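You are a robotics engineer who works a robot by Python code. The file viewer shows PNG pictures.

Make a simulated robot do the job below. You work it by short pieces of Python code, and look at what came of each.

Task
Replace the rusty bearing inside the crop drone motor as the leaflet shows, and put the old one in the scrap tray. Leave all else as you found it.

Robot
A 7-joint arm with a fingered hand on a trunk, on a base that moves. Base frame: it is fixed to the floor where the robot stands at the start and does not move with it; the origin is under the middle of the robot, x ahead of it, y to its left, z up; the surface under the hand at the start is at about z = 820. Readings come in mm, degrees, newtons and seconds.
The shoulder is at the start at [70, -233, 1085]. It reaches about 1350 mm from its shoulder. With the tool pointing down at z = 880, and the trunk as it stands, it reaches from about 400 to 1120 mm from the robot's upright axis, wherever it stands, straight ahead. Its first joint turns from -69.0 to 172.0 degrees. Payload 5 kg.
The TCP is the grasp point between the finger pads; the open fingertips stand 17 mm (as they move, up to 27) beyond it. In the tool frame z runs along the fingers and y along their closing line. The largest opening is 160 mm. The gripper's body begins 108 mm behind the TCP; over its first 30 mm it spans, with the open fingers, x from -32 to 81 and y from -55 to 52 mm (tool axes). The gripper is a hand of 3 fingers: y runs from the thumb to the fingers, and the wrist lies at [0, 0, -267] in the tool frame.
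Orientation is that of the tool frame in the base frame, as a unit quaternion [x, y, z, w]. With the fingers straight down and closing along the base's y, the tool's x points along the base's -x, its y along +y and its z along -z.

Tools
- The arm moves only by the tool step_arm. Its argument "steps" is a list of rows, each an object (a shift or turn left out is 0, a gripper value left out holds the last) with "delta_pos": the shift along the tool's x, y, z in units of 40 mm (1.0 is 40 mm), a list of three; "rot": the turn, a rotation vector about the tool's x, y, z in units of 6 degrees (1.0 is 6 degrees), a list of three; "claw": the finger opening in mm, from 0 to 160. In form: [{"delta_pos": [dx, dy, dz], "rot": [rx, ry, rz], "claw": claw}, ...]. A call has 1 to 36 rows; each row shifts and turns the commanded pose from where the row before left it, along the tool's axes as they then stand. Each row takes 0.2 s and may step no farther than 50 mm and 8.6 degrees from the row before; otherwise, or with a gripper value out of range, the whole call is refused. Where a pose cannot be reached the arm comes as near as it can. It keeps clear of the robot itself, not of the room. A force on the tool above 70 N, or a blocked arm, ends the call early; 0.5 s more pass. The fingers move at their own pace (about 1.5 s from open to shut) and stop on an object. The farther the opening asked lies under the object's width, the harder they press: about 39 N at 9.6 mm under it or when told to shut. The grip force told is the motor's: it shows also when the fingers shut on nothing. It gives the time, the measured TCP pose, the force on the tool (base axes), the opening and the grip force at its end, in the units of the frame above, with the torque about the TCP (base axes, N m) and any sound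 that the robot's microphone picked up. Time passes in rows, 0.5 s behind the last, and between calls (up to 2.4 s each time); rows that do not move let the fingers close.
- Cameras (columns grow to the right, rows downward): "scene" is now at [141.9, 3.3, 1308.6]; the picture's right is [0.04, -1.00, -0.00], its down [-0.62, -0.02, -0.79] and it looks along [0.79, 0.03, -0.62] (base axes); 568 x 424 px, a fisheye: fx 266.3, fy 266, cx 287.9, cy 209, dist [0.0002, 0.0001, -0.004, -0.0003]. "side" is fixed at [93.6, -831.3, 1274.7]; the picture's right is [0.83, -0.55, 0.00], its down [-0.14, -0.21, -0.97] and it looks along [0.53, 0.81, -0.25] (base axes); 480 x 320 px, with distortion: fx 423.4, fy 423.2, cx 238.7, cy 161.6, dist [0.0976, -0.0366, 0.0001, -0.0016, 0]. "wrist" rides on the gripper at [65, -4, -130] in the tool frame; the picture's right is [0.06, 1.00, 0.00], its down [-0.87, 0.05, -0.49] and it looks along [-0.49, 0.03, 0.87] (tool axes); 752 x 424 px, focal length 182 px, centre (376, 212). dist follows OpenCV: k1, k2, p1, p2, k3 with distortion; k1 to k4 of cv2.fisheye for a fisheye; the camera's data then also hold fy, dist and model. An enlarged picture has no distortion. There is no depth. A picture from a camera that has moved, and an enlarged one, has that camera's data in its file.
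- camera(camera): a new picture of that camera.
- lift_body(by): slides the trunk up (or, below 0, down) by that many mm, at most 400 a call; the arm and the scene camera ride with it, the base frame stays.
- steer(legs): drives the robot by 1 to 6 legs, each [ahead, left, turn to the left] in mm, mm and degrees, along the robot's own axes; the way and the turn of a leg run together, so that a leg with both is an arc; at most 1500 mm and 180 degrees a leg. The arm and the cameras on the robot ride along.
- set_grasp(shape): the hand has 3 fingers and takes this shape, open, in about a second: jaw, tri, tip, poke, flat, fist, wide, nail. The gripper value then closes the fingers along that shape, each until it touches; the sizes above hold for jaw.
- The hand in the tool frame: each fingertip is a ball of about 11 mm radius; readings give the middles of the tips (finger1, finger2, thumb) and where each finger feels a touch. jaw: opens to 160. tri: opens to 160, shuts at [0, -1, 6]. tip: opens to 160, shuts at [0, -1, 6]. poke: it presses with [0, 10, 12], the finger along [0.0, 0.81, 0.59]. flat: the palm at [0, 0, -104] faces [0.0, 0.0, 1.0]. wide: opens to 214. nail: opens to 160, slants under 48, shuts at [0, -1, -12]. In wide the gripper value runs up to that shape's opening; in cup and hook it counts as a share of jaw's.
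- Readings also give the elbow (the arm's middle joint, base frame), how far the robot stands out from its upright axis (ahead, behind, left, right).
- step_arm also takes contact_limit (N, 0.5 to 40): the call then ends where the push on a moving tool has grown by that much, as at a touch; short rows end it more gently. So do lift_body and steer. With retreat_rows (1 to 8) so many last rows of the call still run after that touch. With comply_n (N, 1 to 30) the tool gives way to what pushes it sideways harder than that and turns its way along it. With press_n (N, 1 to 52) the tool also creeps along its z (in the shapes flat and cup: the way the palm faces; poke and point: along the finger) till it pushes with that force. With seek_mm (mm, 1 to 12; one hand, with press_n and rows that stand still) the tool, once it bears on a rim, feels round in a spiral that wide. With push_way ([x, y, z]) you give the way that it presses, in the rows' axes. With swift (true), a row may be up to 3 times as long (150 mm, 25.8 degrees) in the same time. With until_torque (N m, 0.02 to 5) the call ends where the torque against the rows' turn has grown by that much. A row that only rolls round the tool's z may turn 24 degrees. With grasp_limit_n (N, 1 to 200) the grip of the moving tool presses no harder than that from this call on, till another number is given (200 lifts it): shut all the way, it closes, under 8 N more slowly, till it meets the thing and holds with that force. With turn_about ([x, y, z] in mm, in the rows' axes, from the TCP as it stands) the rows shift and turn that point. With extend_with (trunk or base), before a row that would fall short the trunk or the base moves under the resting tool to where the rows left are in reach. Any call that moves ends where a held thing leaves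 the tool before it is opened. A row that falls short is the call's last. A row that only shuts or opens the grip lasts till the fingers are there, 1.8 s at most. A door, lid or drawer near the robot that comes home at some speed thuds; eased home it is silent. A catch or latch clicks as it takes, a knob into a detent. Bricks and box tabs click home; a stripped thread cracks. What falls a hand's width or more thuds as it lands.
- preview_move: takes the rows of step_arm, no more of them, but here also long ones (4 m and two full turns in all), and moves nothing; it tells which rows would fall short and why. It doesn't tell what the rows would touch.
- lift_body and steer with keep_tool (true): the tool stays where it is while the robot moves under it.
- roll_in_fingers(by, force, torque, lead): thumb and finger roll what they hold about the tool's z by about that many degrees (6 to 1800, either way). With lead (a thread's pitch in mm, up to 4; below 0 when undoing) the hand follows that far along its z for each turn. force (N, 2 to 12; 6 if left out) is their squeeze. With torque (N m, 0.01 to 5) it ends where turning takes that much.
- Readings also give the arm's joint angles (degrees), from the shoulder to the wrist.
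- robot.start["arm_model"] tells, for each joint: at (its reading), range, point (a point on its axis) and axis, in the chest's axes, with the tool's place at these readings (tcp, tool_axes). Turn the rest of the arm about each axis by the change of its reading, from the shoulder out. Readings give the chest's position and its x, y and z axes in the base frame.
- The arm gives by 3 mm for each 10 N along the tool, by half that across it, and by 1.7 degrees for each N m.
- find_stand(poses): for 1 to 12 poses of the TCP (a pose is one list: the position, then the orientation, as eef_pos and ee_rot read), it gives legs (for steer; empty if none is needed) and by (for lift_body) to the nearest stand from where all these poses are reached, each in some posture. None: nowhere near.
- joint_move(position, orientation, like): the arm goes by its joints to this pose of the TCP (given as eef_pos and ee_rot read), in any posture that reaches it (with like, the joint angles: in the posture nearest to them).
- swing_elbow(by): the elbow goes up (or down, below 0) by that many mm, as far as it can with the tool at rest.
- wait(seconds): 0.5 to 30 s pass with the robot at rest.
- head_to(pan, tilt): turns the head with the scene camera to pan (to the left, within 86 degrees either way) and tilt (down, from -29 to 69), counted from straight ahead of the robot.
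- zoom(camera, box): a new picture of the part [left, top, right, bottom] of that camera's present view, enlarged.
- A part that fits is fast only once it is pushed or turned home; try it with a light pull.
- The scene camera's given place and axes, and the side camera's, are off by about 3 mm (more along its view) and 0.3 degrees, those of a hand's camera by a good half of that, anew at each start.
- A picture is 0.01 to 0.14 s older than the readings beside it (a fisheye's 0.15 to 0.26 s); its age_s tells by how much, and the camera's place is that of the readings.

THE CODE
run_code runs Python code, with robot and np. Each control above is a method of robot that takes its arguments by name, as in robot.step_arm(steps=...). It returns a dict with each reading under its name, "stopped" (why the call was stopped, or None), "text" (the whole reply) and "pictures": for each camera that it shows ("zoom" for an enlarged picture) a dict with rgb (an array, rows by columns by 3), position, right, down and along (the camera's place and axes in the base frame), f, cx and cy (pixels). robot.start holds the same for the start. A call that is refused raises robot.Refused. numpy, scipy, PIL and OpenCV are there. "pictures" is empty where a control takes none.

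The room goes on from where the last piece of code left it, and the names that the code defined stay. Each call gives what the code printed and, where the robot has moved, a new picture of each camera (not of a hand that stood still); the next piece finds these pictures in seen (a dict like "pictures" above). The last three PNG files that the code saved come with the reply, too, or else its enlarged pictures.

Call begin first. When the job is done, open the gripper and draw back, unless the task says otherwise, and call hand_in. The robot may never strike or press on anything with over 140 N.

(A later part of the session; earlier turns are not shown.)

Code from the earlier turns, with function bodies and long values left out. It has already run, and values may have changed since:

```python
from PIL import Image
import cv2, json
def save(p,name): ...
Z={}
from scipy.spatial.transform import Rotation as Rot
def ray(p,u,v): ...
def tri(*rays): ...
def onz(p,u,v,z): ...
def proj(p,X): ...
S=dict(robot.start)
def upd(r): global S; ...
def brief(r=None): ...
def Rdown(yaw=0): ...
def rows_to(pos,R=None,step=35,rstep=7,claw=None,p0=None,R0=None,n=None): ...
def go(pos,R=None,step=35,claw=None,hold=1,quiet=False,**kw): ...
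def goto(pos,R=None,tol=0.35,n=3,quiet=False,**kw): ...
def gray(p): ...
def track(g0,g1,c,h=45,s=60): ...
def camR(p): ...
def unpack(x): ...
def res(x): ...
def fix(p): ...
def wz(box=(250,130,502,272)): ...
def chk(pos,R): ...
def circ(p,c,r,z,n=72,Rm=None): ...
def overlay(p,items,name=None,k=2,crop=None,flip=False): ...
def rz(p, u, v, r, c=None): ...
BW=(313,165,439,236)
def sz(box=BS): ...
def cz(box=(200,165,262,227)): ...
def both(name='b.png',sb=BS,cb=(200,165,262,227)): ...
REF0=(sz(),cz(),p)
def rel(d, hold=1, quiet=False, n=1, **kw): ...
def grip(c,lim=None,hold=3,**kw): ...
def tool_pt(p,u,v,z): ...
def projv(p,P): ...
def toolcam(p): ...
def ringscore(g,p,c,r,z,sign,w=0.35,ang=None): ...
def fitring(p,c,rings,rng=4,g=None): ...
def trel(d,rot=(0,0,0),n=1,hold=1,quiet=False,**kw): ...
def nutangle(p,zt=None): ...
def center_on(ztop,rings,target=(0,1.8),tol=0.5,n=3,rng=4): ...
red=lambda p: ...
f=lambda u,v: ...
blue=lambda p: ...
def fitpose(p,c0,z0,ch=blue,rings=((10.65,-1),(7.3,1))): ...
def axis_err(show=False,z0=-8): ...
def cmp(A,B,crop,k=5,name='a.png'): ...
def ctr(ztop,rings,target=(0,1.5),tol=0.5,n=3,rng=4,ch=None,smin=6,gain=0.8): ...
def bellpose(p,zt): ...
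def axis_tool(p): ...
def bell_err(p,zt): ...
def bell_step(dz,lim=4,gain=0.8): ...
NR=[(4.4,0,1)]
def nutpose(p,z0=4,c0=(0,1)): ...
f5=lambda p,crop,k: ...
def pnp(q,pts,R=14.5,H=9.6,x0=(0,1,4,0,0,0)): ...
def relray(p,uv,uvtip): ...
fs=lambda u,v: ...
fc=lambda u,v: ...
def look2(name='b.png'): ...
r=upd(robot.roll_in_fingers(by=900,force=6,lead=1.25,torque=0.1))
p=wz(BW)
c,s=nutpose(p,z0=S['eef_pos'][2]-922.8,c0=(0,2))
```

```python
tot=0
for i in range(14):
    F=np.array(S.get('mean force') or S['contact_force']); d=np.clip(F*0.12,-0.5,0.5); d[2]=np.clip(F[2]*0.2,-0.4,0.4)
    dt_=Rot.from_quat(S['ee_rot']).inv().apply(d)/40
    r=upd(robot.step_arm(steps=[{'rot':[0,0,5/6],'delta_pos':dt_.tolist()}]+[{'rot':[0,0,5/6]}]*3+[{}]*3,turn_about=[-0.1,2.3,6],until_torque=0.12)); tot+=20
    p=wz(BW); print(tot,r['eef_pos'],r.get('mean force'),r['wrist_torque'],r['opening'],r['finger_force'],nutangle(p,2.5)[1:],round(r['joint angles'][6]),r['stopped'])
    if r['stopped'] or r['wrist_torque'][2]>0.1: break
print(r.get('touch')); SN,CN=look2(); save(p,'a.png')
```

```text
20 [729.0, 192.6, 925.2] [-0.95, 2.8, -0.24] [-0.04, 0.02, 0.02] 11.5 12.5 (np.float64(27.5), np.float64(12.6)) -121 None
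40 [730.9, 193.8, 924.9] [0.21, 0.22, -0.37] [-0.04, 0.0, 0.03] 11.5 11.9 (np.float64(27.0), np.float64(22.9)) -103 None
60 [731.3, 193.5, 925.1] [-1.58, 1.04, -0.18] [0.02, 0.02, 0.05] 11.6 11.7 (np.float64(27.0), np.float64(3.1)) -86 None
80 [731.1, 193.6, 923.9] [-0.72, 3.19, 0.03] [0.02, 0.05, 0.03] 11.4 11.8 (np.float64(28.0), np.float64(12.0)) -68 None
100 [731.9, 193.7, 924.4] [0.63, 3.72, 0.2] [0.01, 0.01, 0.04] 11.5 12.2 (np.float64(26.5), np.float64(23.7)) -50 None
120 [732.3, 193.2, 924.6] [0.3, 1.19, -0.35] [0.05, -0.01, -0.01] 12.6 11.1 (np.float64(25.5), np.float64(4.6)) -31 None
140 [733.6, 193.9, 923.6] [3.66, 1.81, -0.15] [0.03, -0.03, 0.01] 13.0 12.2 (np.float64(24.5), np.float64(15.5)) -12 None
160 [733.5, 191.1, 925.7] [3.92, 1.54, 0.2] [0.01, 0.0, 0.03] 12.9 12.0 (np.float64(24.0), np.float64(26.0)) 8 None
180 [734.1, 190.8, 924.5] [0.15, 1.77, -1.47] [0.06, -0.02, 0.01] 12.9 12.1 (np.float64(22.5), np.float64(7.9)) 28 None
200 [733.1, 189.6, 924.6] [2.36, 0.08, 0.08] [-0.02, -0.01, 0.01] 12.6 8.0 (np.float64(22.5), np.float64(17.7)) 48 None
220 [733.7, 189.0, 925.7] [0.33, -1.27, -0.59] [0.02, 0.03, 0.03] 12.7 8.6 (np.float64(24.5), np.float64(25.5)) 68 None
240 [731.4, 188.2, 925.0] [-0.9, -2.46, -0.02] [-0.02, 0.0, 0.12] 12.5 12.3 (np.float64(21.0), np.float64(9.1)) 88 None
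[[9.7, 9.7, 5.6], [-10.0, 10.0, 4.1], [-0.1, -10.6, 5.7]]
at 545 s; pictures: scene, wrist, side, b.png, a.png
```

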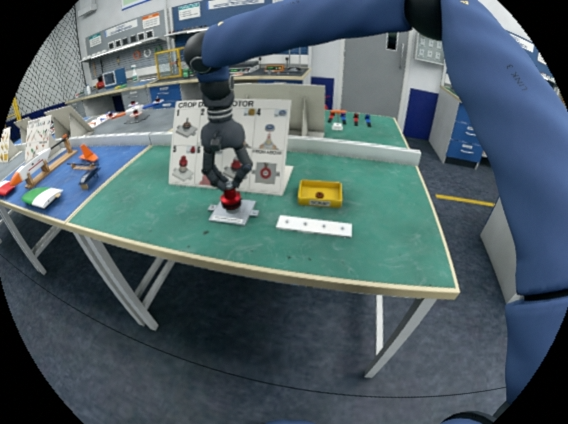

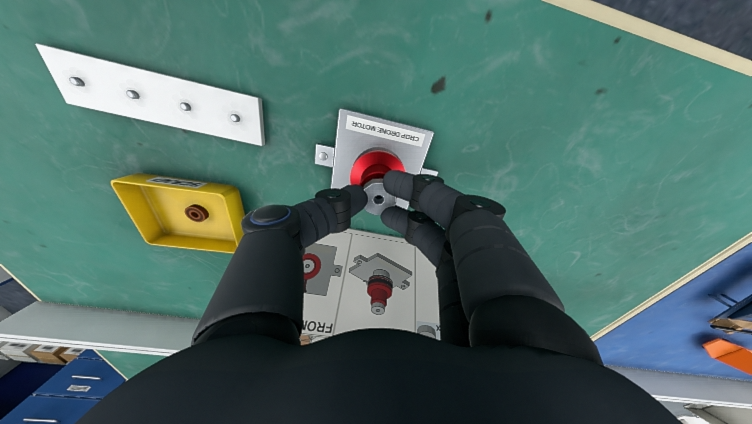

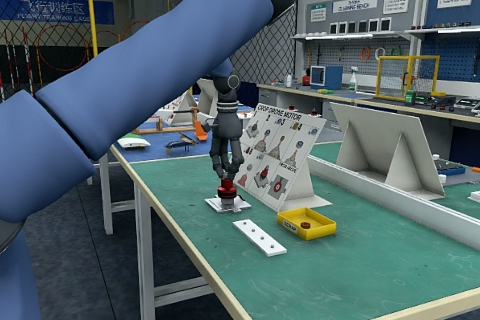

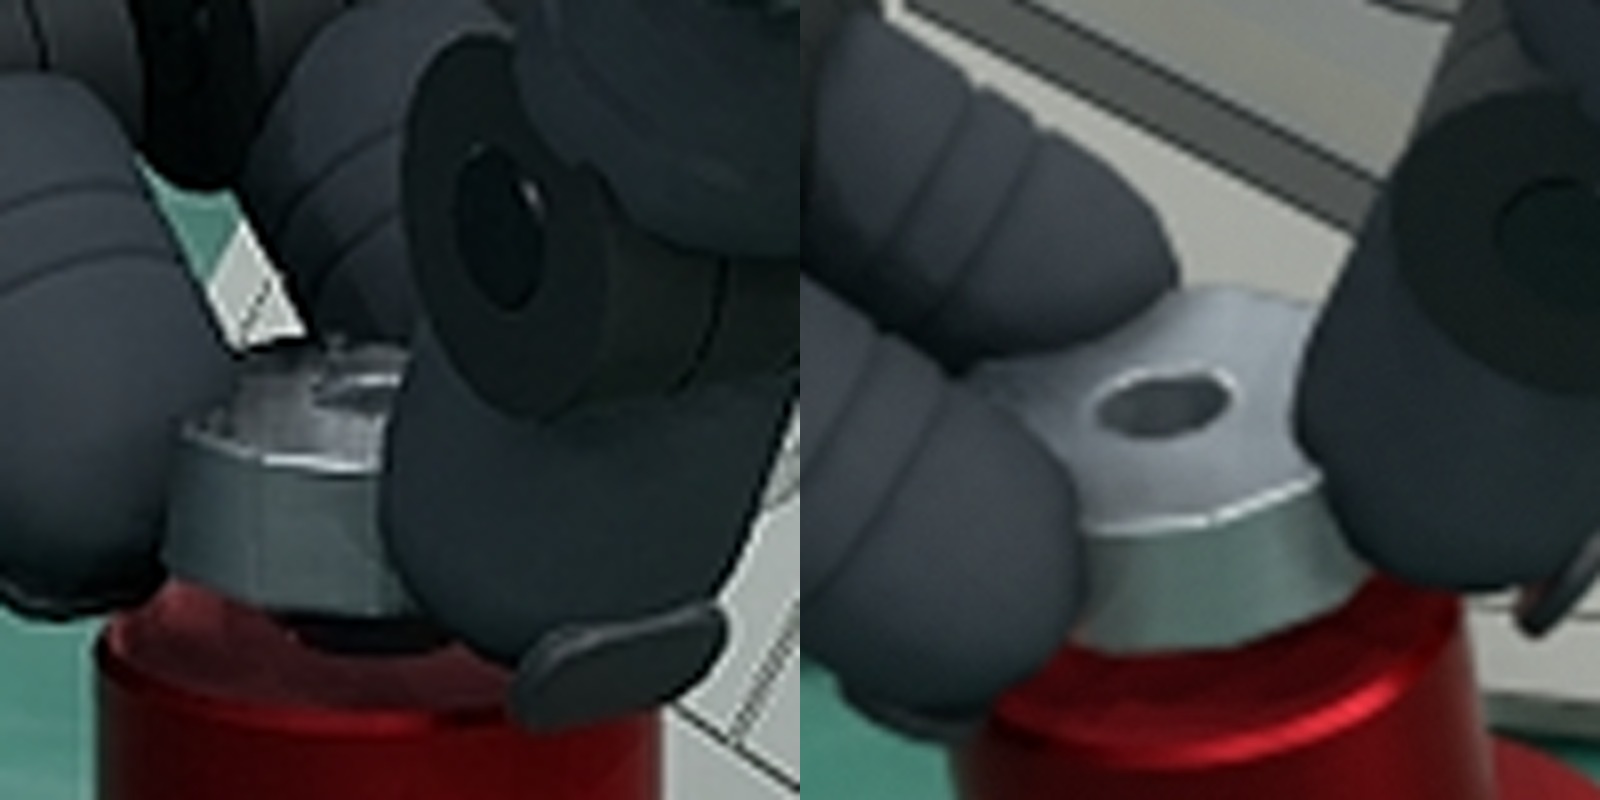

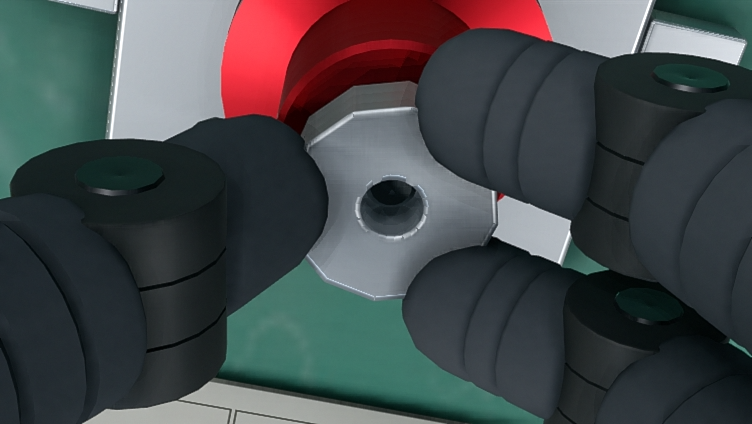

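```python
grip(31,hold=1)
rel([0,0,-0.7],hold=1,quiet=True)
trel([0,0,0],(0,0,-20),n=2,hold=2,turn_about=[0,2,0])
q,c,zt=ctr(922,NR,target=(0,2.0),tol=0.7,n=3); brief()
p=wz(BW); print('angle',nutangle(p))
grip(0,8,hold=2); grip(0,30,hold=3)
for i in range(14):
    r=upd(robot.step_arm(steps=[{'rot':[0,0,0.5]},{},{}],turn_about=[0,2.2,6]))
    p=wz(BW); print(i,r['eef_pos'],r.get('mean force'),r['wrist_torque'],r['opening'],r['finger_force'],nutangle(p,2.5)[1:],r.get('touch'),[r[k] for k in r if 'sound' in k or 'hear' in k])
    if r['wrist_torque'][2]>0.31: break
SN,CN=look2(); save(p,'a.png')
```

```text
t 547.1 pos [731.5, 188.7, 924.9] rpy [ 0.23 -0.57  0.  ] F [0.3, -0.8, 1.2] T [0.03, -0.01, 0.0] open 29.8 ff 0.0 stop None
   mean [-0.19, -0.49, -0.86] [[15.0, 26.2, 5.9], [-14.7, 25.7, 7.1], [0.2, -27.5, 5.1]] []
t 548.7 pos [733.2, 190.6, 924.9] rpy [ 0.23 -0.46 19.92] F [0.5, -0.6, -0.2] T [0.02, 0.02, -0.03] open 29.7 ff 0.0 stop None
   mean [-0.21, 0.57, -0.13]
  centre [-0.22  1.93] 9.6 z 924.9
t 548.7 pos [733.2, 190.6, 924.9] rpy [ 0.23 -0.46 19.92] F [0.5, -0.6, -0.2] T [0.02, 0.02, -0.03] open 29.7 ff 0.0 stop None
angle (array([-0.21,  1.93]), np.float64(10.5), np.float64(9.4))
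t 550.0 pos [733.4, 190.1, 924.4] rpy [ 0.12 -0.58 19.7 ] F [0.5, -1.6, 0.0] T [-0.03, 0.01, -0.02] open 16.9 ff 7.8 stop None
   mean [0.47, -0.5, 0.12] [[14.6, 19.3, 6.9], [-14.8, 18.5, 6.0], [0.1, -21.4, 5.2]] [('touch', [[11.2, 10.8, 6.0], [-8.7, 12.8, 5.8], [-0.1, -10.6, 4.5]])]
t 550.9 pos [733.3, 189.0, 923.8] rpy [ 0.12 -0.58 19.7 ] F [1.3, -3.1, -0.4] T [0.03, 0.01, -0.01] open 16.6 ff 29.8 stop None
   mean [1.71, -2.32, -0.04] [[15.2, 17.9, 5.7], [-15.4, 15.5, 4.6], [0.3, -18.6, 2.7]] [('touch', [[11.6, 12.4, 5.5], [-8.9, 12.7, 4.4], [-0.5, -11.4, 3.8]])]
0 [733.2, 189.0, 923.8] [0.19, -4.2, -0.33] [-0.01, 0.03, 0.02] 16.6 29.5 (np.float64(2.5), np.float64(14.7)) [[10.3, 11.1, 5.0], [-9.6, 11.8, 5.1], [-2.1, -10.3, 3.7]] []
1 [732.0, 188.9, 923.8] [0.65, -3.29, 0.11] [-0.03, -0.01, 0.06] 16.1 30.0 (np.float64(0.5), np.float64(13.6)) [[10.8, 10.8, 4.6], [-9.3, 10.7, 5.3], [-0.9, -11.3, 3.2]] []
2 [731.9, 188.7, 923.8] [-0.05, -1.9, -0.34] [-0.02, -0.02, 0.07] 16.1 30.3 (np.float64(2.5), np.float64(8.8)) [[11.0, 11.1, 5.4], [-9.2, 10.7, 4.8], [-1.1, -10.8, 4.0]] []
3 [731.8, 188.5, 923.9] [-0.32, -1.03, 0.24] [0.02, 0.04, 0.12] 16.0 29.6 (np.float64(29.5), np.float64(8.5)) [[10.8, 10.7, 5.4], [-8.4, 11.6, 5.6], [-0.8, -10.0, 3.8]] []
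4 [731.6, 188.6, 923.8] [-1.9, -3.13, 0.32] [0.0, 0.03, 0.13] 16.0 29.8 (np.float64(29.0), np.float64(6.3)) [[11.4, 10.6, 4.9], [-9.4, 11.2, 4.8], [-0.1, -9.8, 3.9]] []
5 [732.6, 188.9, 923.3] [-1.4, -1.84, -0.13] [0.0, 0.0, 0.14] 15.9 29.3 (np.float64(28.5), np.float64(3.8)) [[9.7, 11.2, 5.4], [-9.4, 10.9, 6.0], [-1.3, -9.2, 3.6]] []
6 [732.3, 189.0, 923.3] [-1.46, -3.15, -0.32] [-0.05, -0.02, 0.13] 15.8 29.4 (np.float64(26.0), np.float64(3.4)) [[10.0, 11.1, 5.4], [-8.6, 10.9, 5.3], [-0.9, -10.2, 3.1]] []
7 [732.1, 188.9, 923.2] [-2.41, -1.69, 0.27] [-0.03, -0.06, 0.15] 15.8 29.7 (np.float64(25.5), np.float64(0.7)) [[9.8, 10.5, 5.0], [-10.9, 10.7, 4.9], [0.4, -10.2, 3.6]] []
8 [732.1, 189.1, 923.2] [-4.67, -3.22, 0.13] [-0.02, 0.01, 0.25] 15.8 30.1 (np.float64(24.5), np.float64(29.0)) [[10.5, 11.1, 5.0], [-10.2, 11.7, 4.8], [0.2, -10.2, 4.1]] []
9 [731.4, 188.5, 924.2] [-1.93, -2.51, 0.43] [0.02, 0.02, 0.2] 15.8 30.3 (np.float64(22.5), np.float64(27.9)) [[10.5, 11.1, 4.7], [-9.8, 10.6, 4.1], [-0.2, -9.5, 3.4]] []
10 [731.0, 188.5, 924.2] [-1.27, -1.02, -0.22] [-0.02, 0.01, 0.19] 15.9 29.7 (np.float64(23.0), np.float64(24.5)) [[10.1, 11.3, 4.6], [-9.8, 11.4, 6.6], [0.4, -10.0, 3.5]] []
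11 [731.0, 188.6, 924.4] [-3.8, -2.47, -0.1] [-0.03, 0.02, 0.29] 15.9 29.7 (np.float64(23.0), np.float64(21.7)) [[10.6, 11.9, 4.7], [-10.2, 11.2, 6.8], [0.2, -10.9, 4.2]] []
12 [730.3, 188.1, 923.9] [-5.48, -2.22, 0.07] [-0.01, -0.01, 0.28] 15.9 30.0 (np.float64(23.0), np.float64(18.7)) [[9.7, 10.7, 4.3], [-10.4, 12.1, 5.9], [-0.1, -10.7, 4.0]] []
13 [730.1, 188.2, 923.9] [-4.83, -4.04, -0.27] [-0.03, 0.01, 0.3] 15.8 30.1 (np.float64(20.0), np.float64(18.9)) [[9.4, 9.6, 5.0], [-9.6, 11.1, 6.3], [0.2, -9.3, 3.4]] []
at 561 s; pictures: scene, wrist, side, b.png, a.png
```

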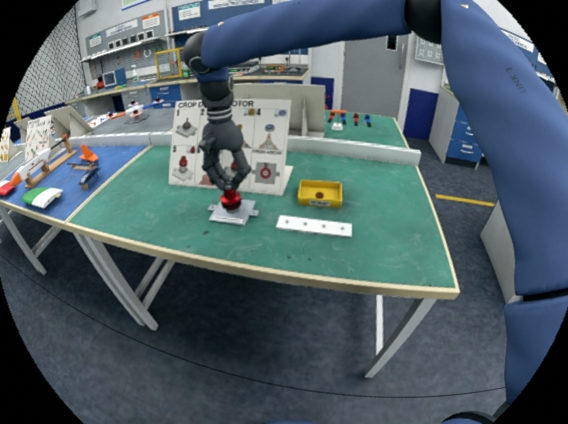

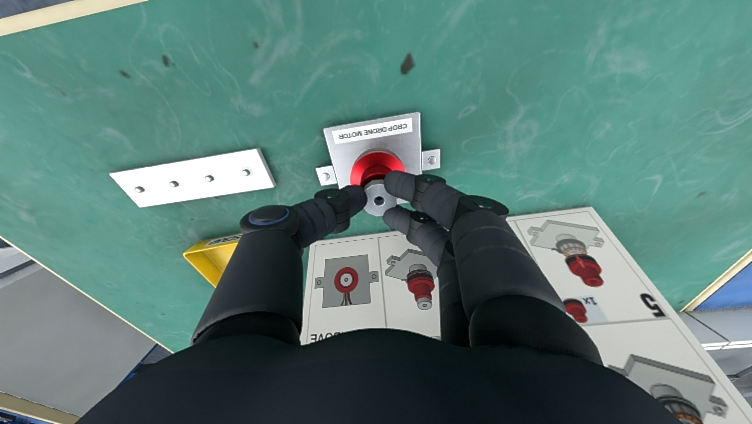

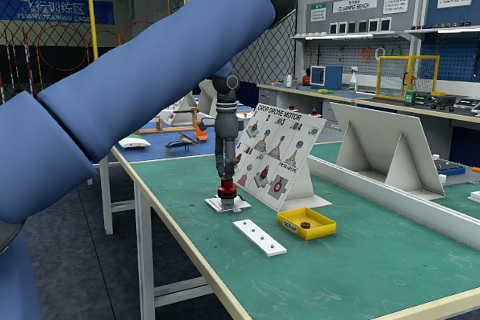

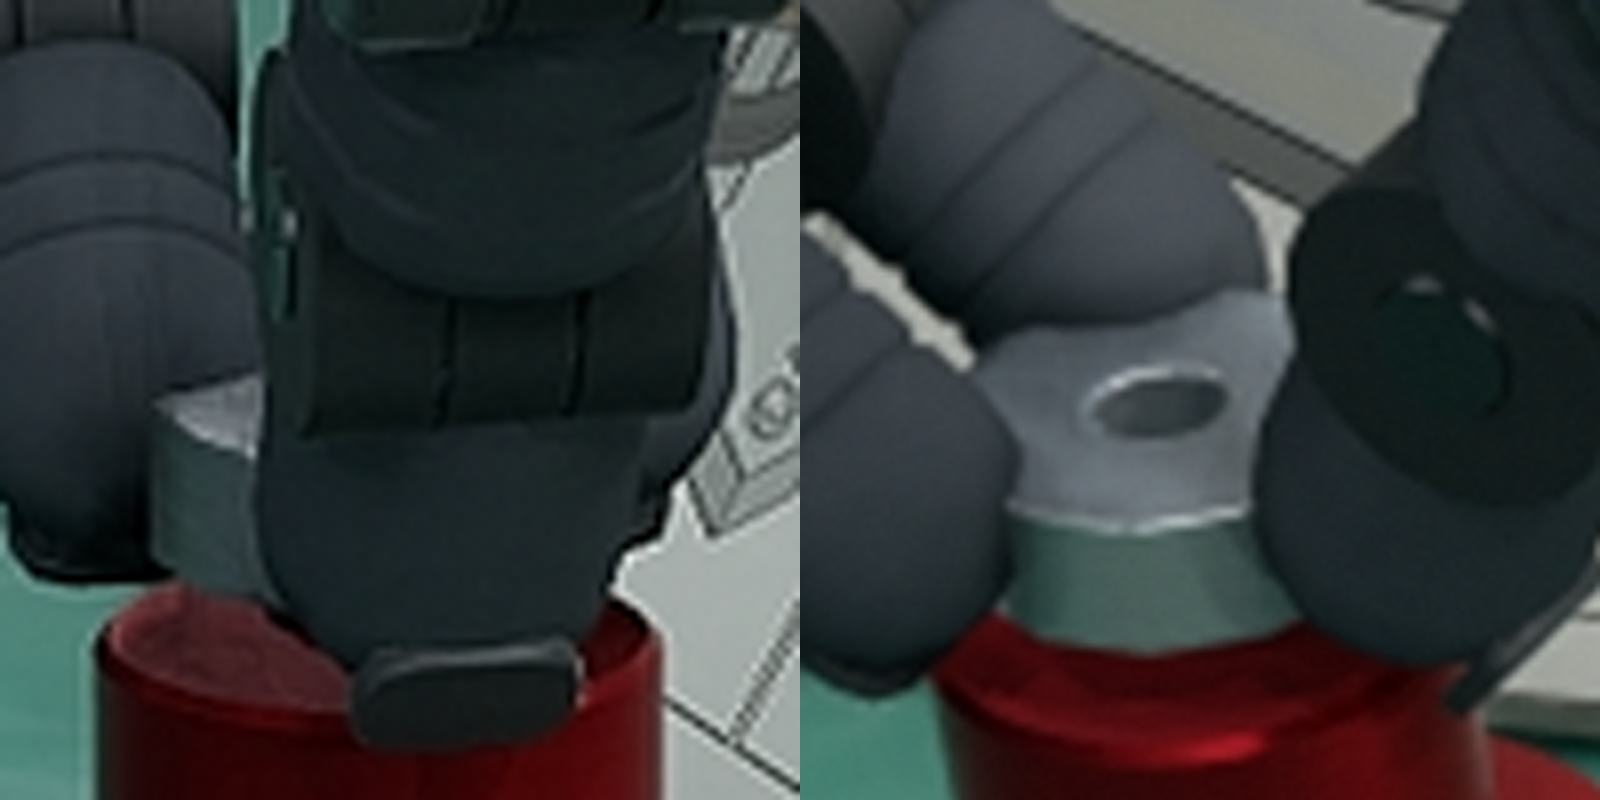

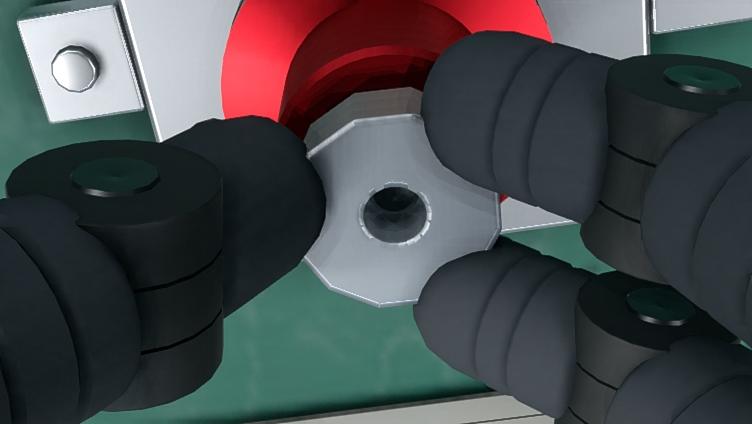

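```python
for i in range(2):
    r=upd(robot.step_arm(steps=[{'rot':[0,0,0.5],'delta_pos':Rot.from_quat(S['ee_rot']).inv().apply([-0.3/40,-0.25/40,0]).tolist()},{},{}],turn_about=[0,2.2,6]))
    p=wz(BW); print(i,r.get('mean force'),r['wrist_torque'],r['opening'],r['finger_force'],nutangle(p,2.5)[1:])
    if r['wrist_torque'][2]>0.33: break
print(r['text'])
grip(26,hold=1); grip(50,hold=2)
p=wz(BW); print('angle',nutangle(p))
rel([0,0,45],n=4,hold=1)
go([720,188,1000],Rdown(0),hold=2)
a=sz(); cmp(REF0[0],a,(155,60,295,240))
```

```text
0 [-4.76, -4.36, 0.3] [-0.06, -0.02, 0.31] 15.8 29.8 (np.float64(20.0), np.float64(15.7))
1 [-4.83, -4.29, -0.16] [-0.06, 0.0, 0.34] 15.8 29.6 (np.float64(18.5), np.float64(14.1))
time_s: 562.8
eef_pos: [729.7, 189.1, 924.8]
ee_rot: [0.237, 0.972, 0.002, 0.005]
contact_force: [-5.5, -4.6, 0.1]
mean force: [-4.83, -4.29, -0.16]
wrist_torque: [-0.06, 0.0, 0.34]
opening: 15.8
finger_force: 29.6
shape: tip
fingertips: [[15.0, 14.9, 5.4], [-14.9, 17.3, 6.3], [0.4, -19.5, 4.3]]
touch: [[9.6, 10.1, 4.9], [-10.2, 11.4, 5.0], [0.7, -9.6, 4.1]]
joint angles: [122.8, 0.5, -111.1, 89.4, -69.6, 32.2, 116.2]
elbow: [552.7, -200.8, 1378.1]
joints allow a turn about the tool's z of: [60.0, -220.0]
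trunk travel left (down, up): [-474.0, 466.0]
robot x, y, heading: [1.6, 3.2, -0.1]
stands out: [786.0, 280.0, 280.0, 314.0]
chest position: [5.9, -0.6, 1085.5]
chest axes: [[1.0, 0.0, -0.0045], [0.0, 1.0, 0.0012], [0.0045, -0.0012, 1.0]]
head pan, tilt: [2.3, 37.8]
t 565.9 pos [729.4, 189.2, 923.1] rpy [  0.23  -0.35 -27.88] F [0.3, -1.1, 0.4] T [0.02, 0.01, 0.0] open 25.5 ff 0.0 stop None
   mean [-0.36, -0.01, -0.01] [[14.3, 23.1, 6.4], [-14.5, 22.8, 6.3], [0.3, -24.9, 4.9]] []
t 567.0 pos [729.3, 189.2, 923.2] rpy [  0.35  -0.46 -27.88] F [-0.2, -1.0, 0.6] T [-0.03, -0.01, 0.02] open 49.4 ff 0.1 stop None
   mean [-0.16, -0.28, -0.16] [[14.9, 34.9, 6.1], [-15.3, 34.7, 6.5], [0.1, -37.5, 5.0]] []
angle (array([-1.68,  2.84]), np.float64(17.0), np.float64(15.1))
t 568.3 pos [729.1, 190.2, 967.4] rpy [  0.35  -0.46 -27.88] F [0.2, 0.0, -0.5] T [-0.02, 0.02, -0.02] open 49.5 ff 0.0 stop None
   mean None
t 569.7 pos [722.6, 187.4, 999.4] rpy [-0.23  0.   -0.11] F [-0.4, 0.3, 1.4] T [-0.01, -0.02, -0.03] open 49.5 ff 0.1 stop None
at 570 s; pictures: scene, wrist, side, a.png
```

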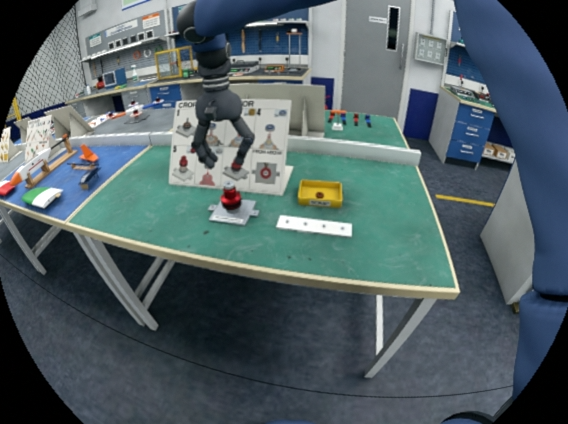

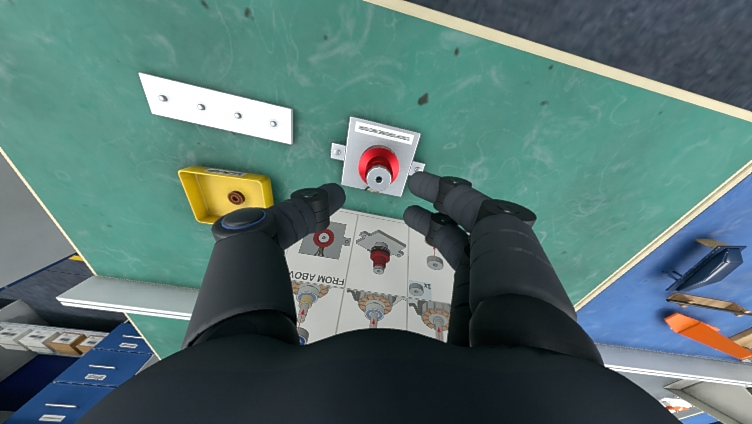

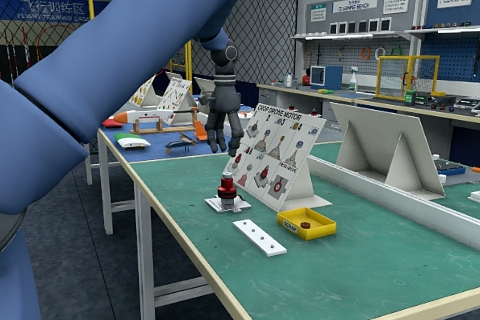

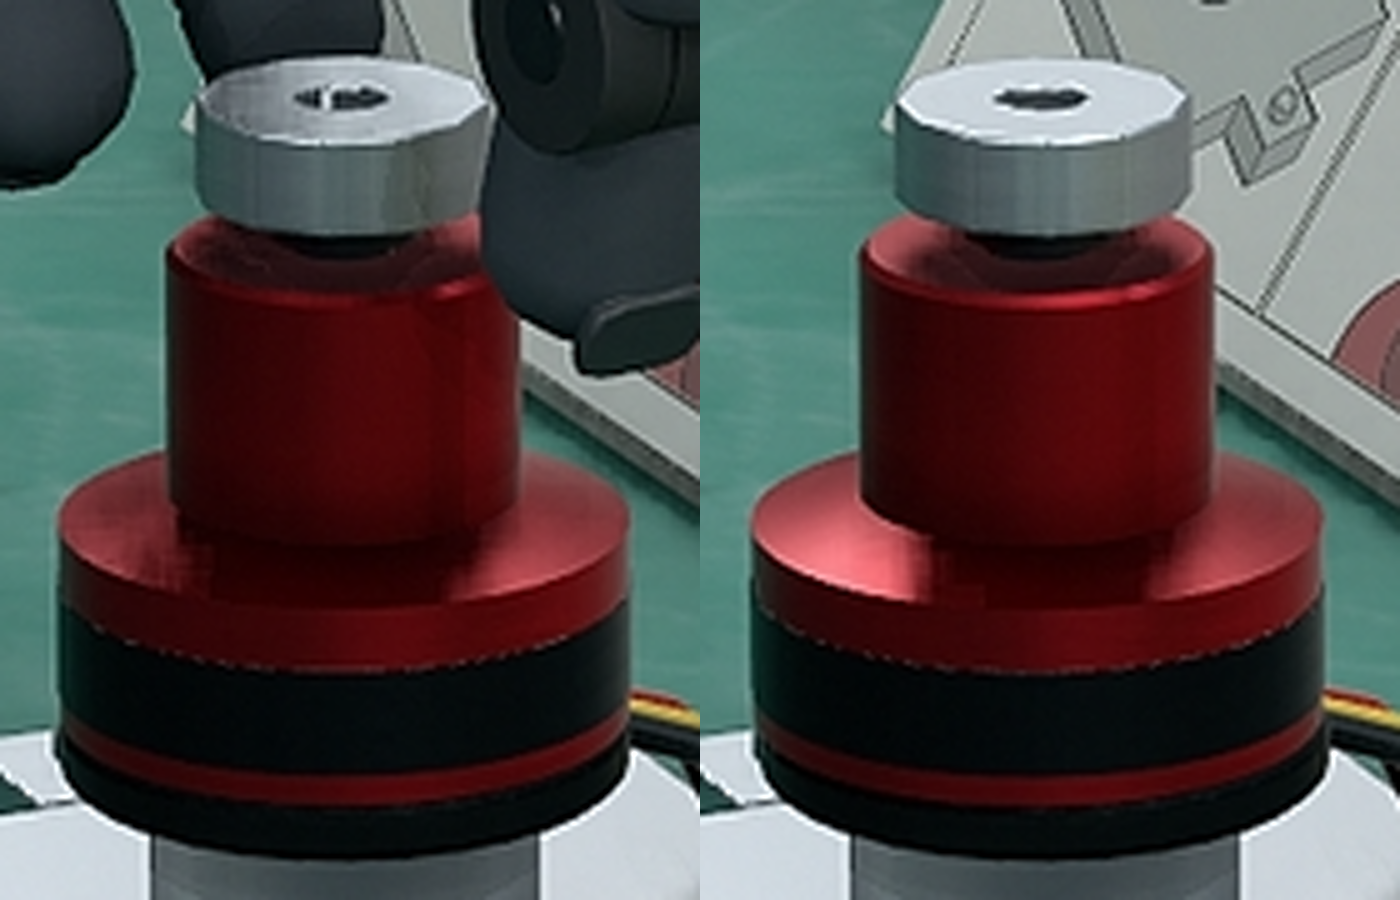

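```python
go([660,250,1040],Rdown(0),step=25,hold=0,quiet=True)
go([608,334,1040],Rdown(0),step=25,hold=1)
upd(robot.set_grasp(shape='jaw'))
upd(robot.step_arm(steps=[{'claw':160},{},{}],grasp_limit_n=200)); upd(robot.wait(seconds=3)); brief()
a=robot.zoom(camera='side',box=[180,95,360,235])['pictures']['zoom']
b=robot.zoom(camera='scene',box=[200,170,360,250])['pictures']['zoom']
Image.fromarray(cv2.resize(np.hstack([Z['dl']['rgb'],a['rgb']]),None,fx=2,fy=2,interpolation=cv2.INTER_CUBIC)).save('a.png'); save(b,'b.png')
```

```text
t 572.6 pos [609.1, 335.4, 1042.1] rpy [0.   0.   0.11] F [-0.3, -0.6, 0.2] T [0.02, 0.02, -0.02] open 49.5 ff 0.1 stop None
t 577.9 pos [608.1, 333.6, 1041.6] rpy [0.   0.   0.23] F [0.2, -0.1, 0.1] T [-0.03, 0.01, 0.02] open 159.9 ff 0.1 stop None
at 578 s; pictures: scene, wrist, side, a.png, b.png
```

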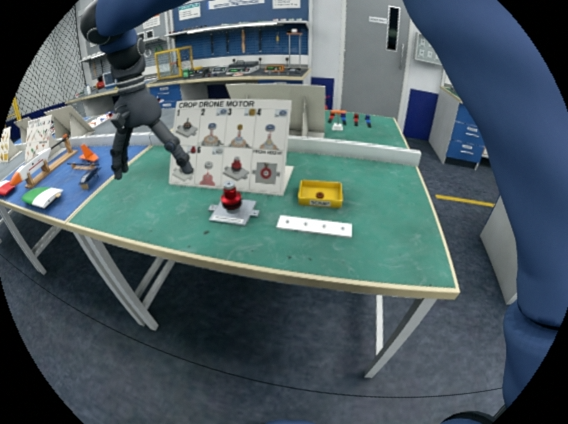

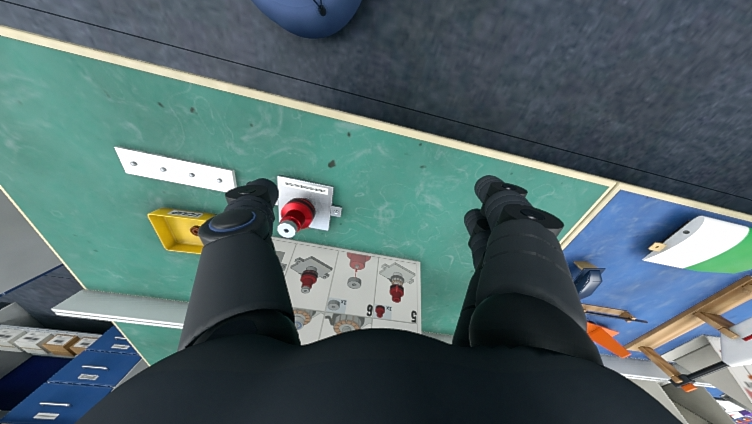

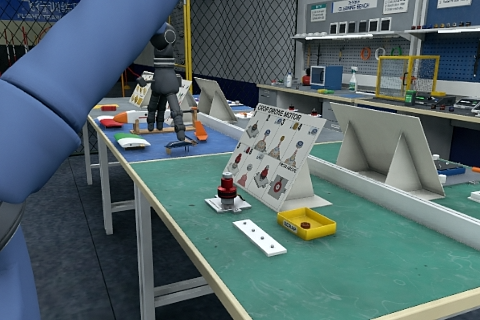

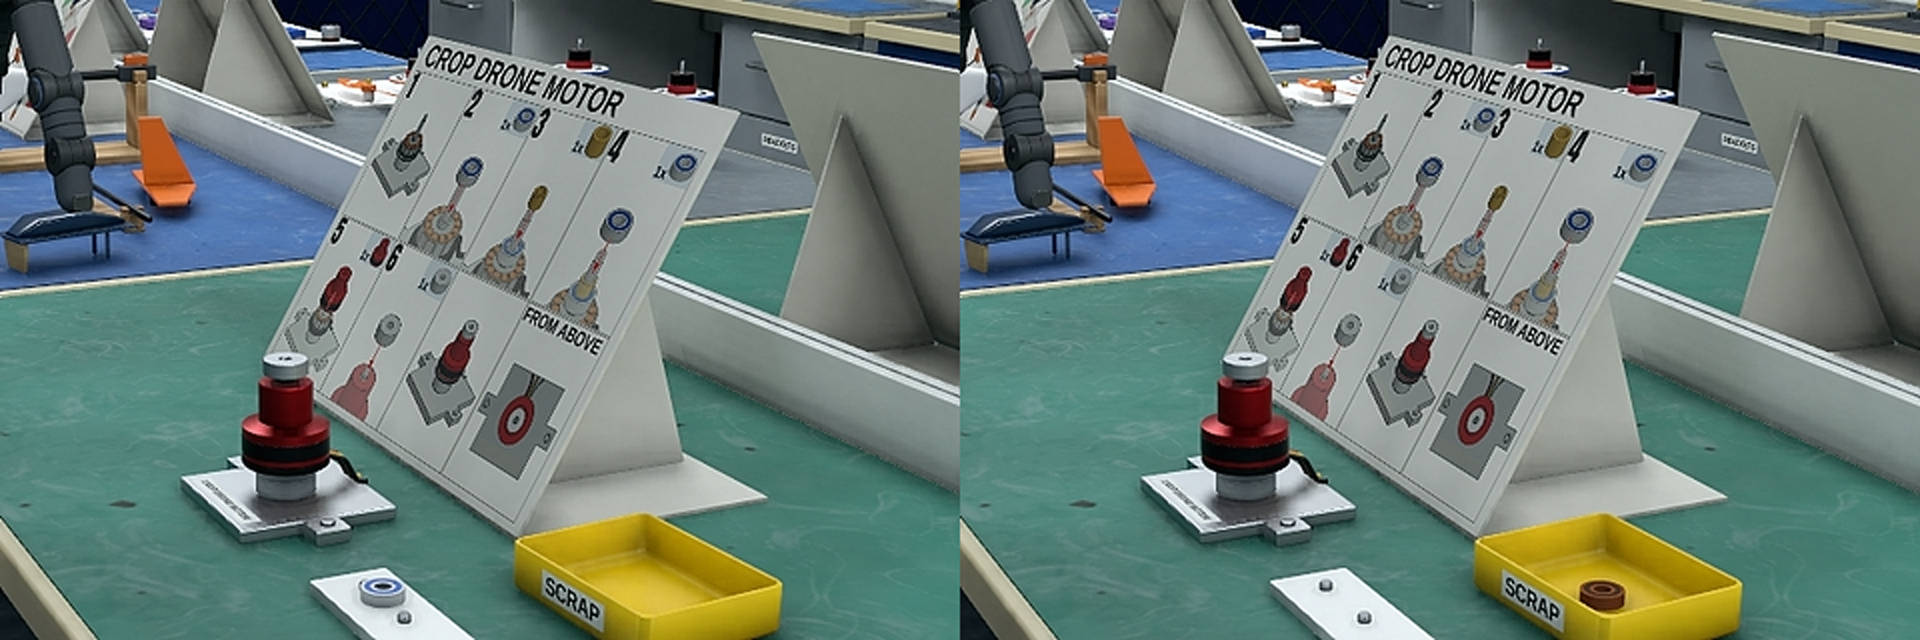

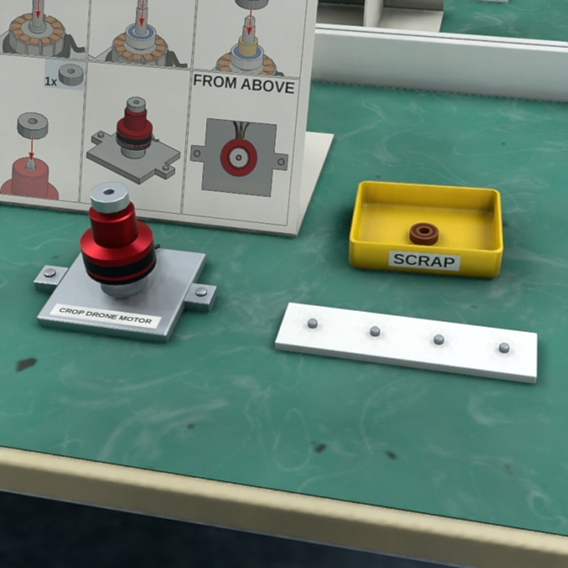

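Request:
hand_in()

```text
Handed in.
```

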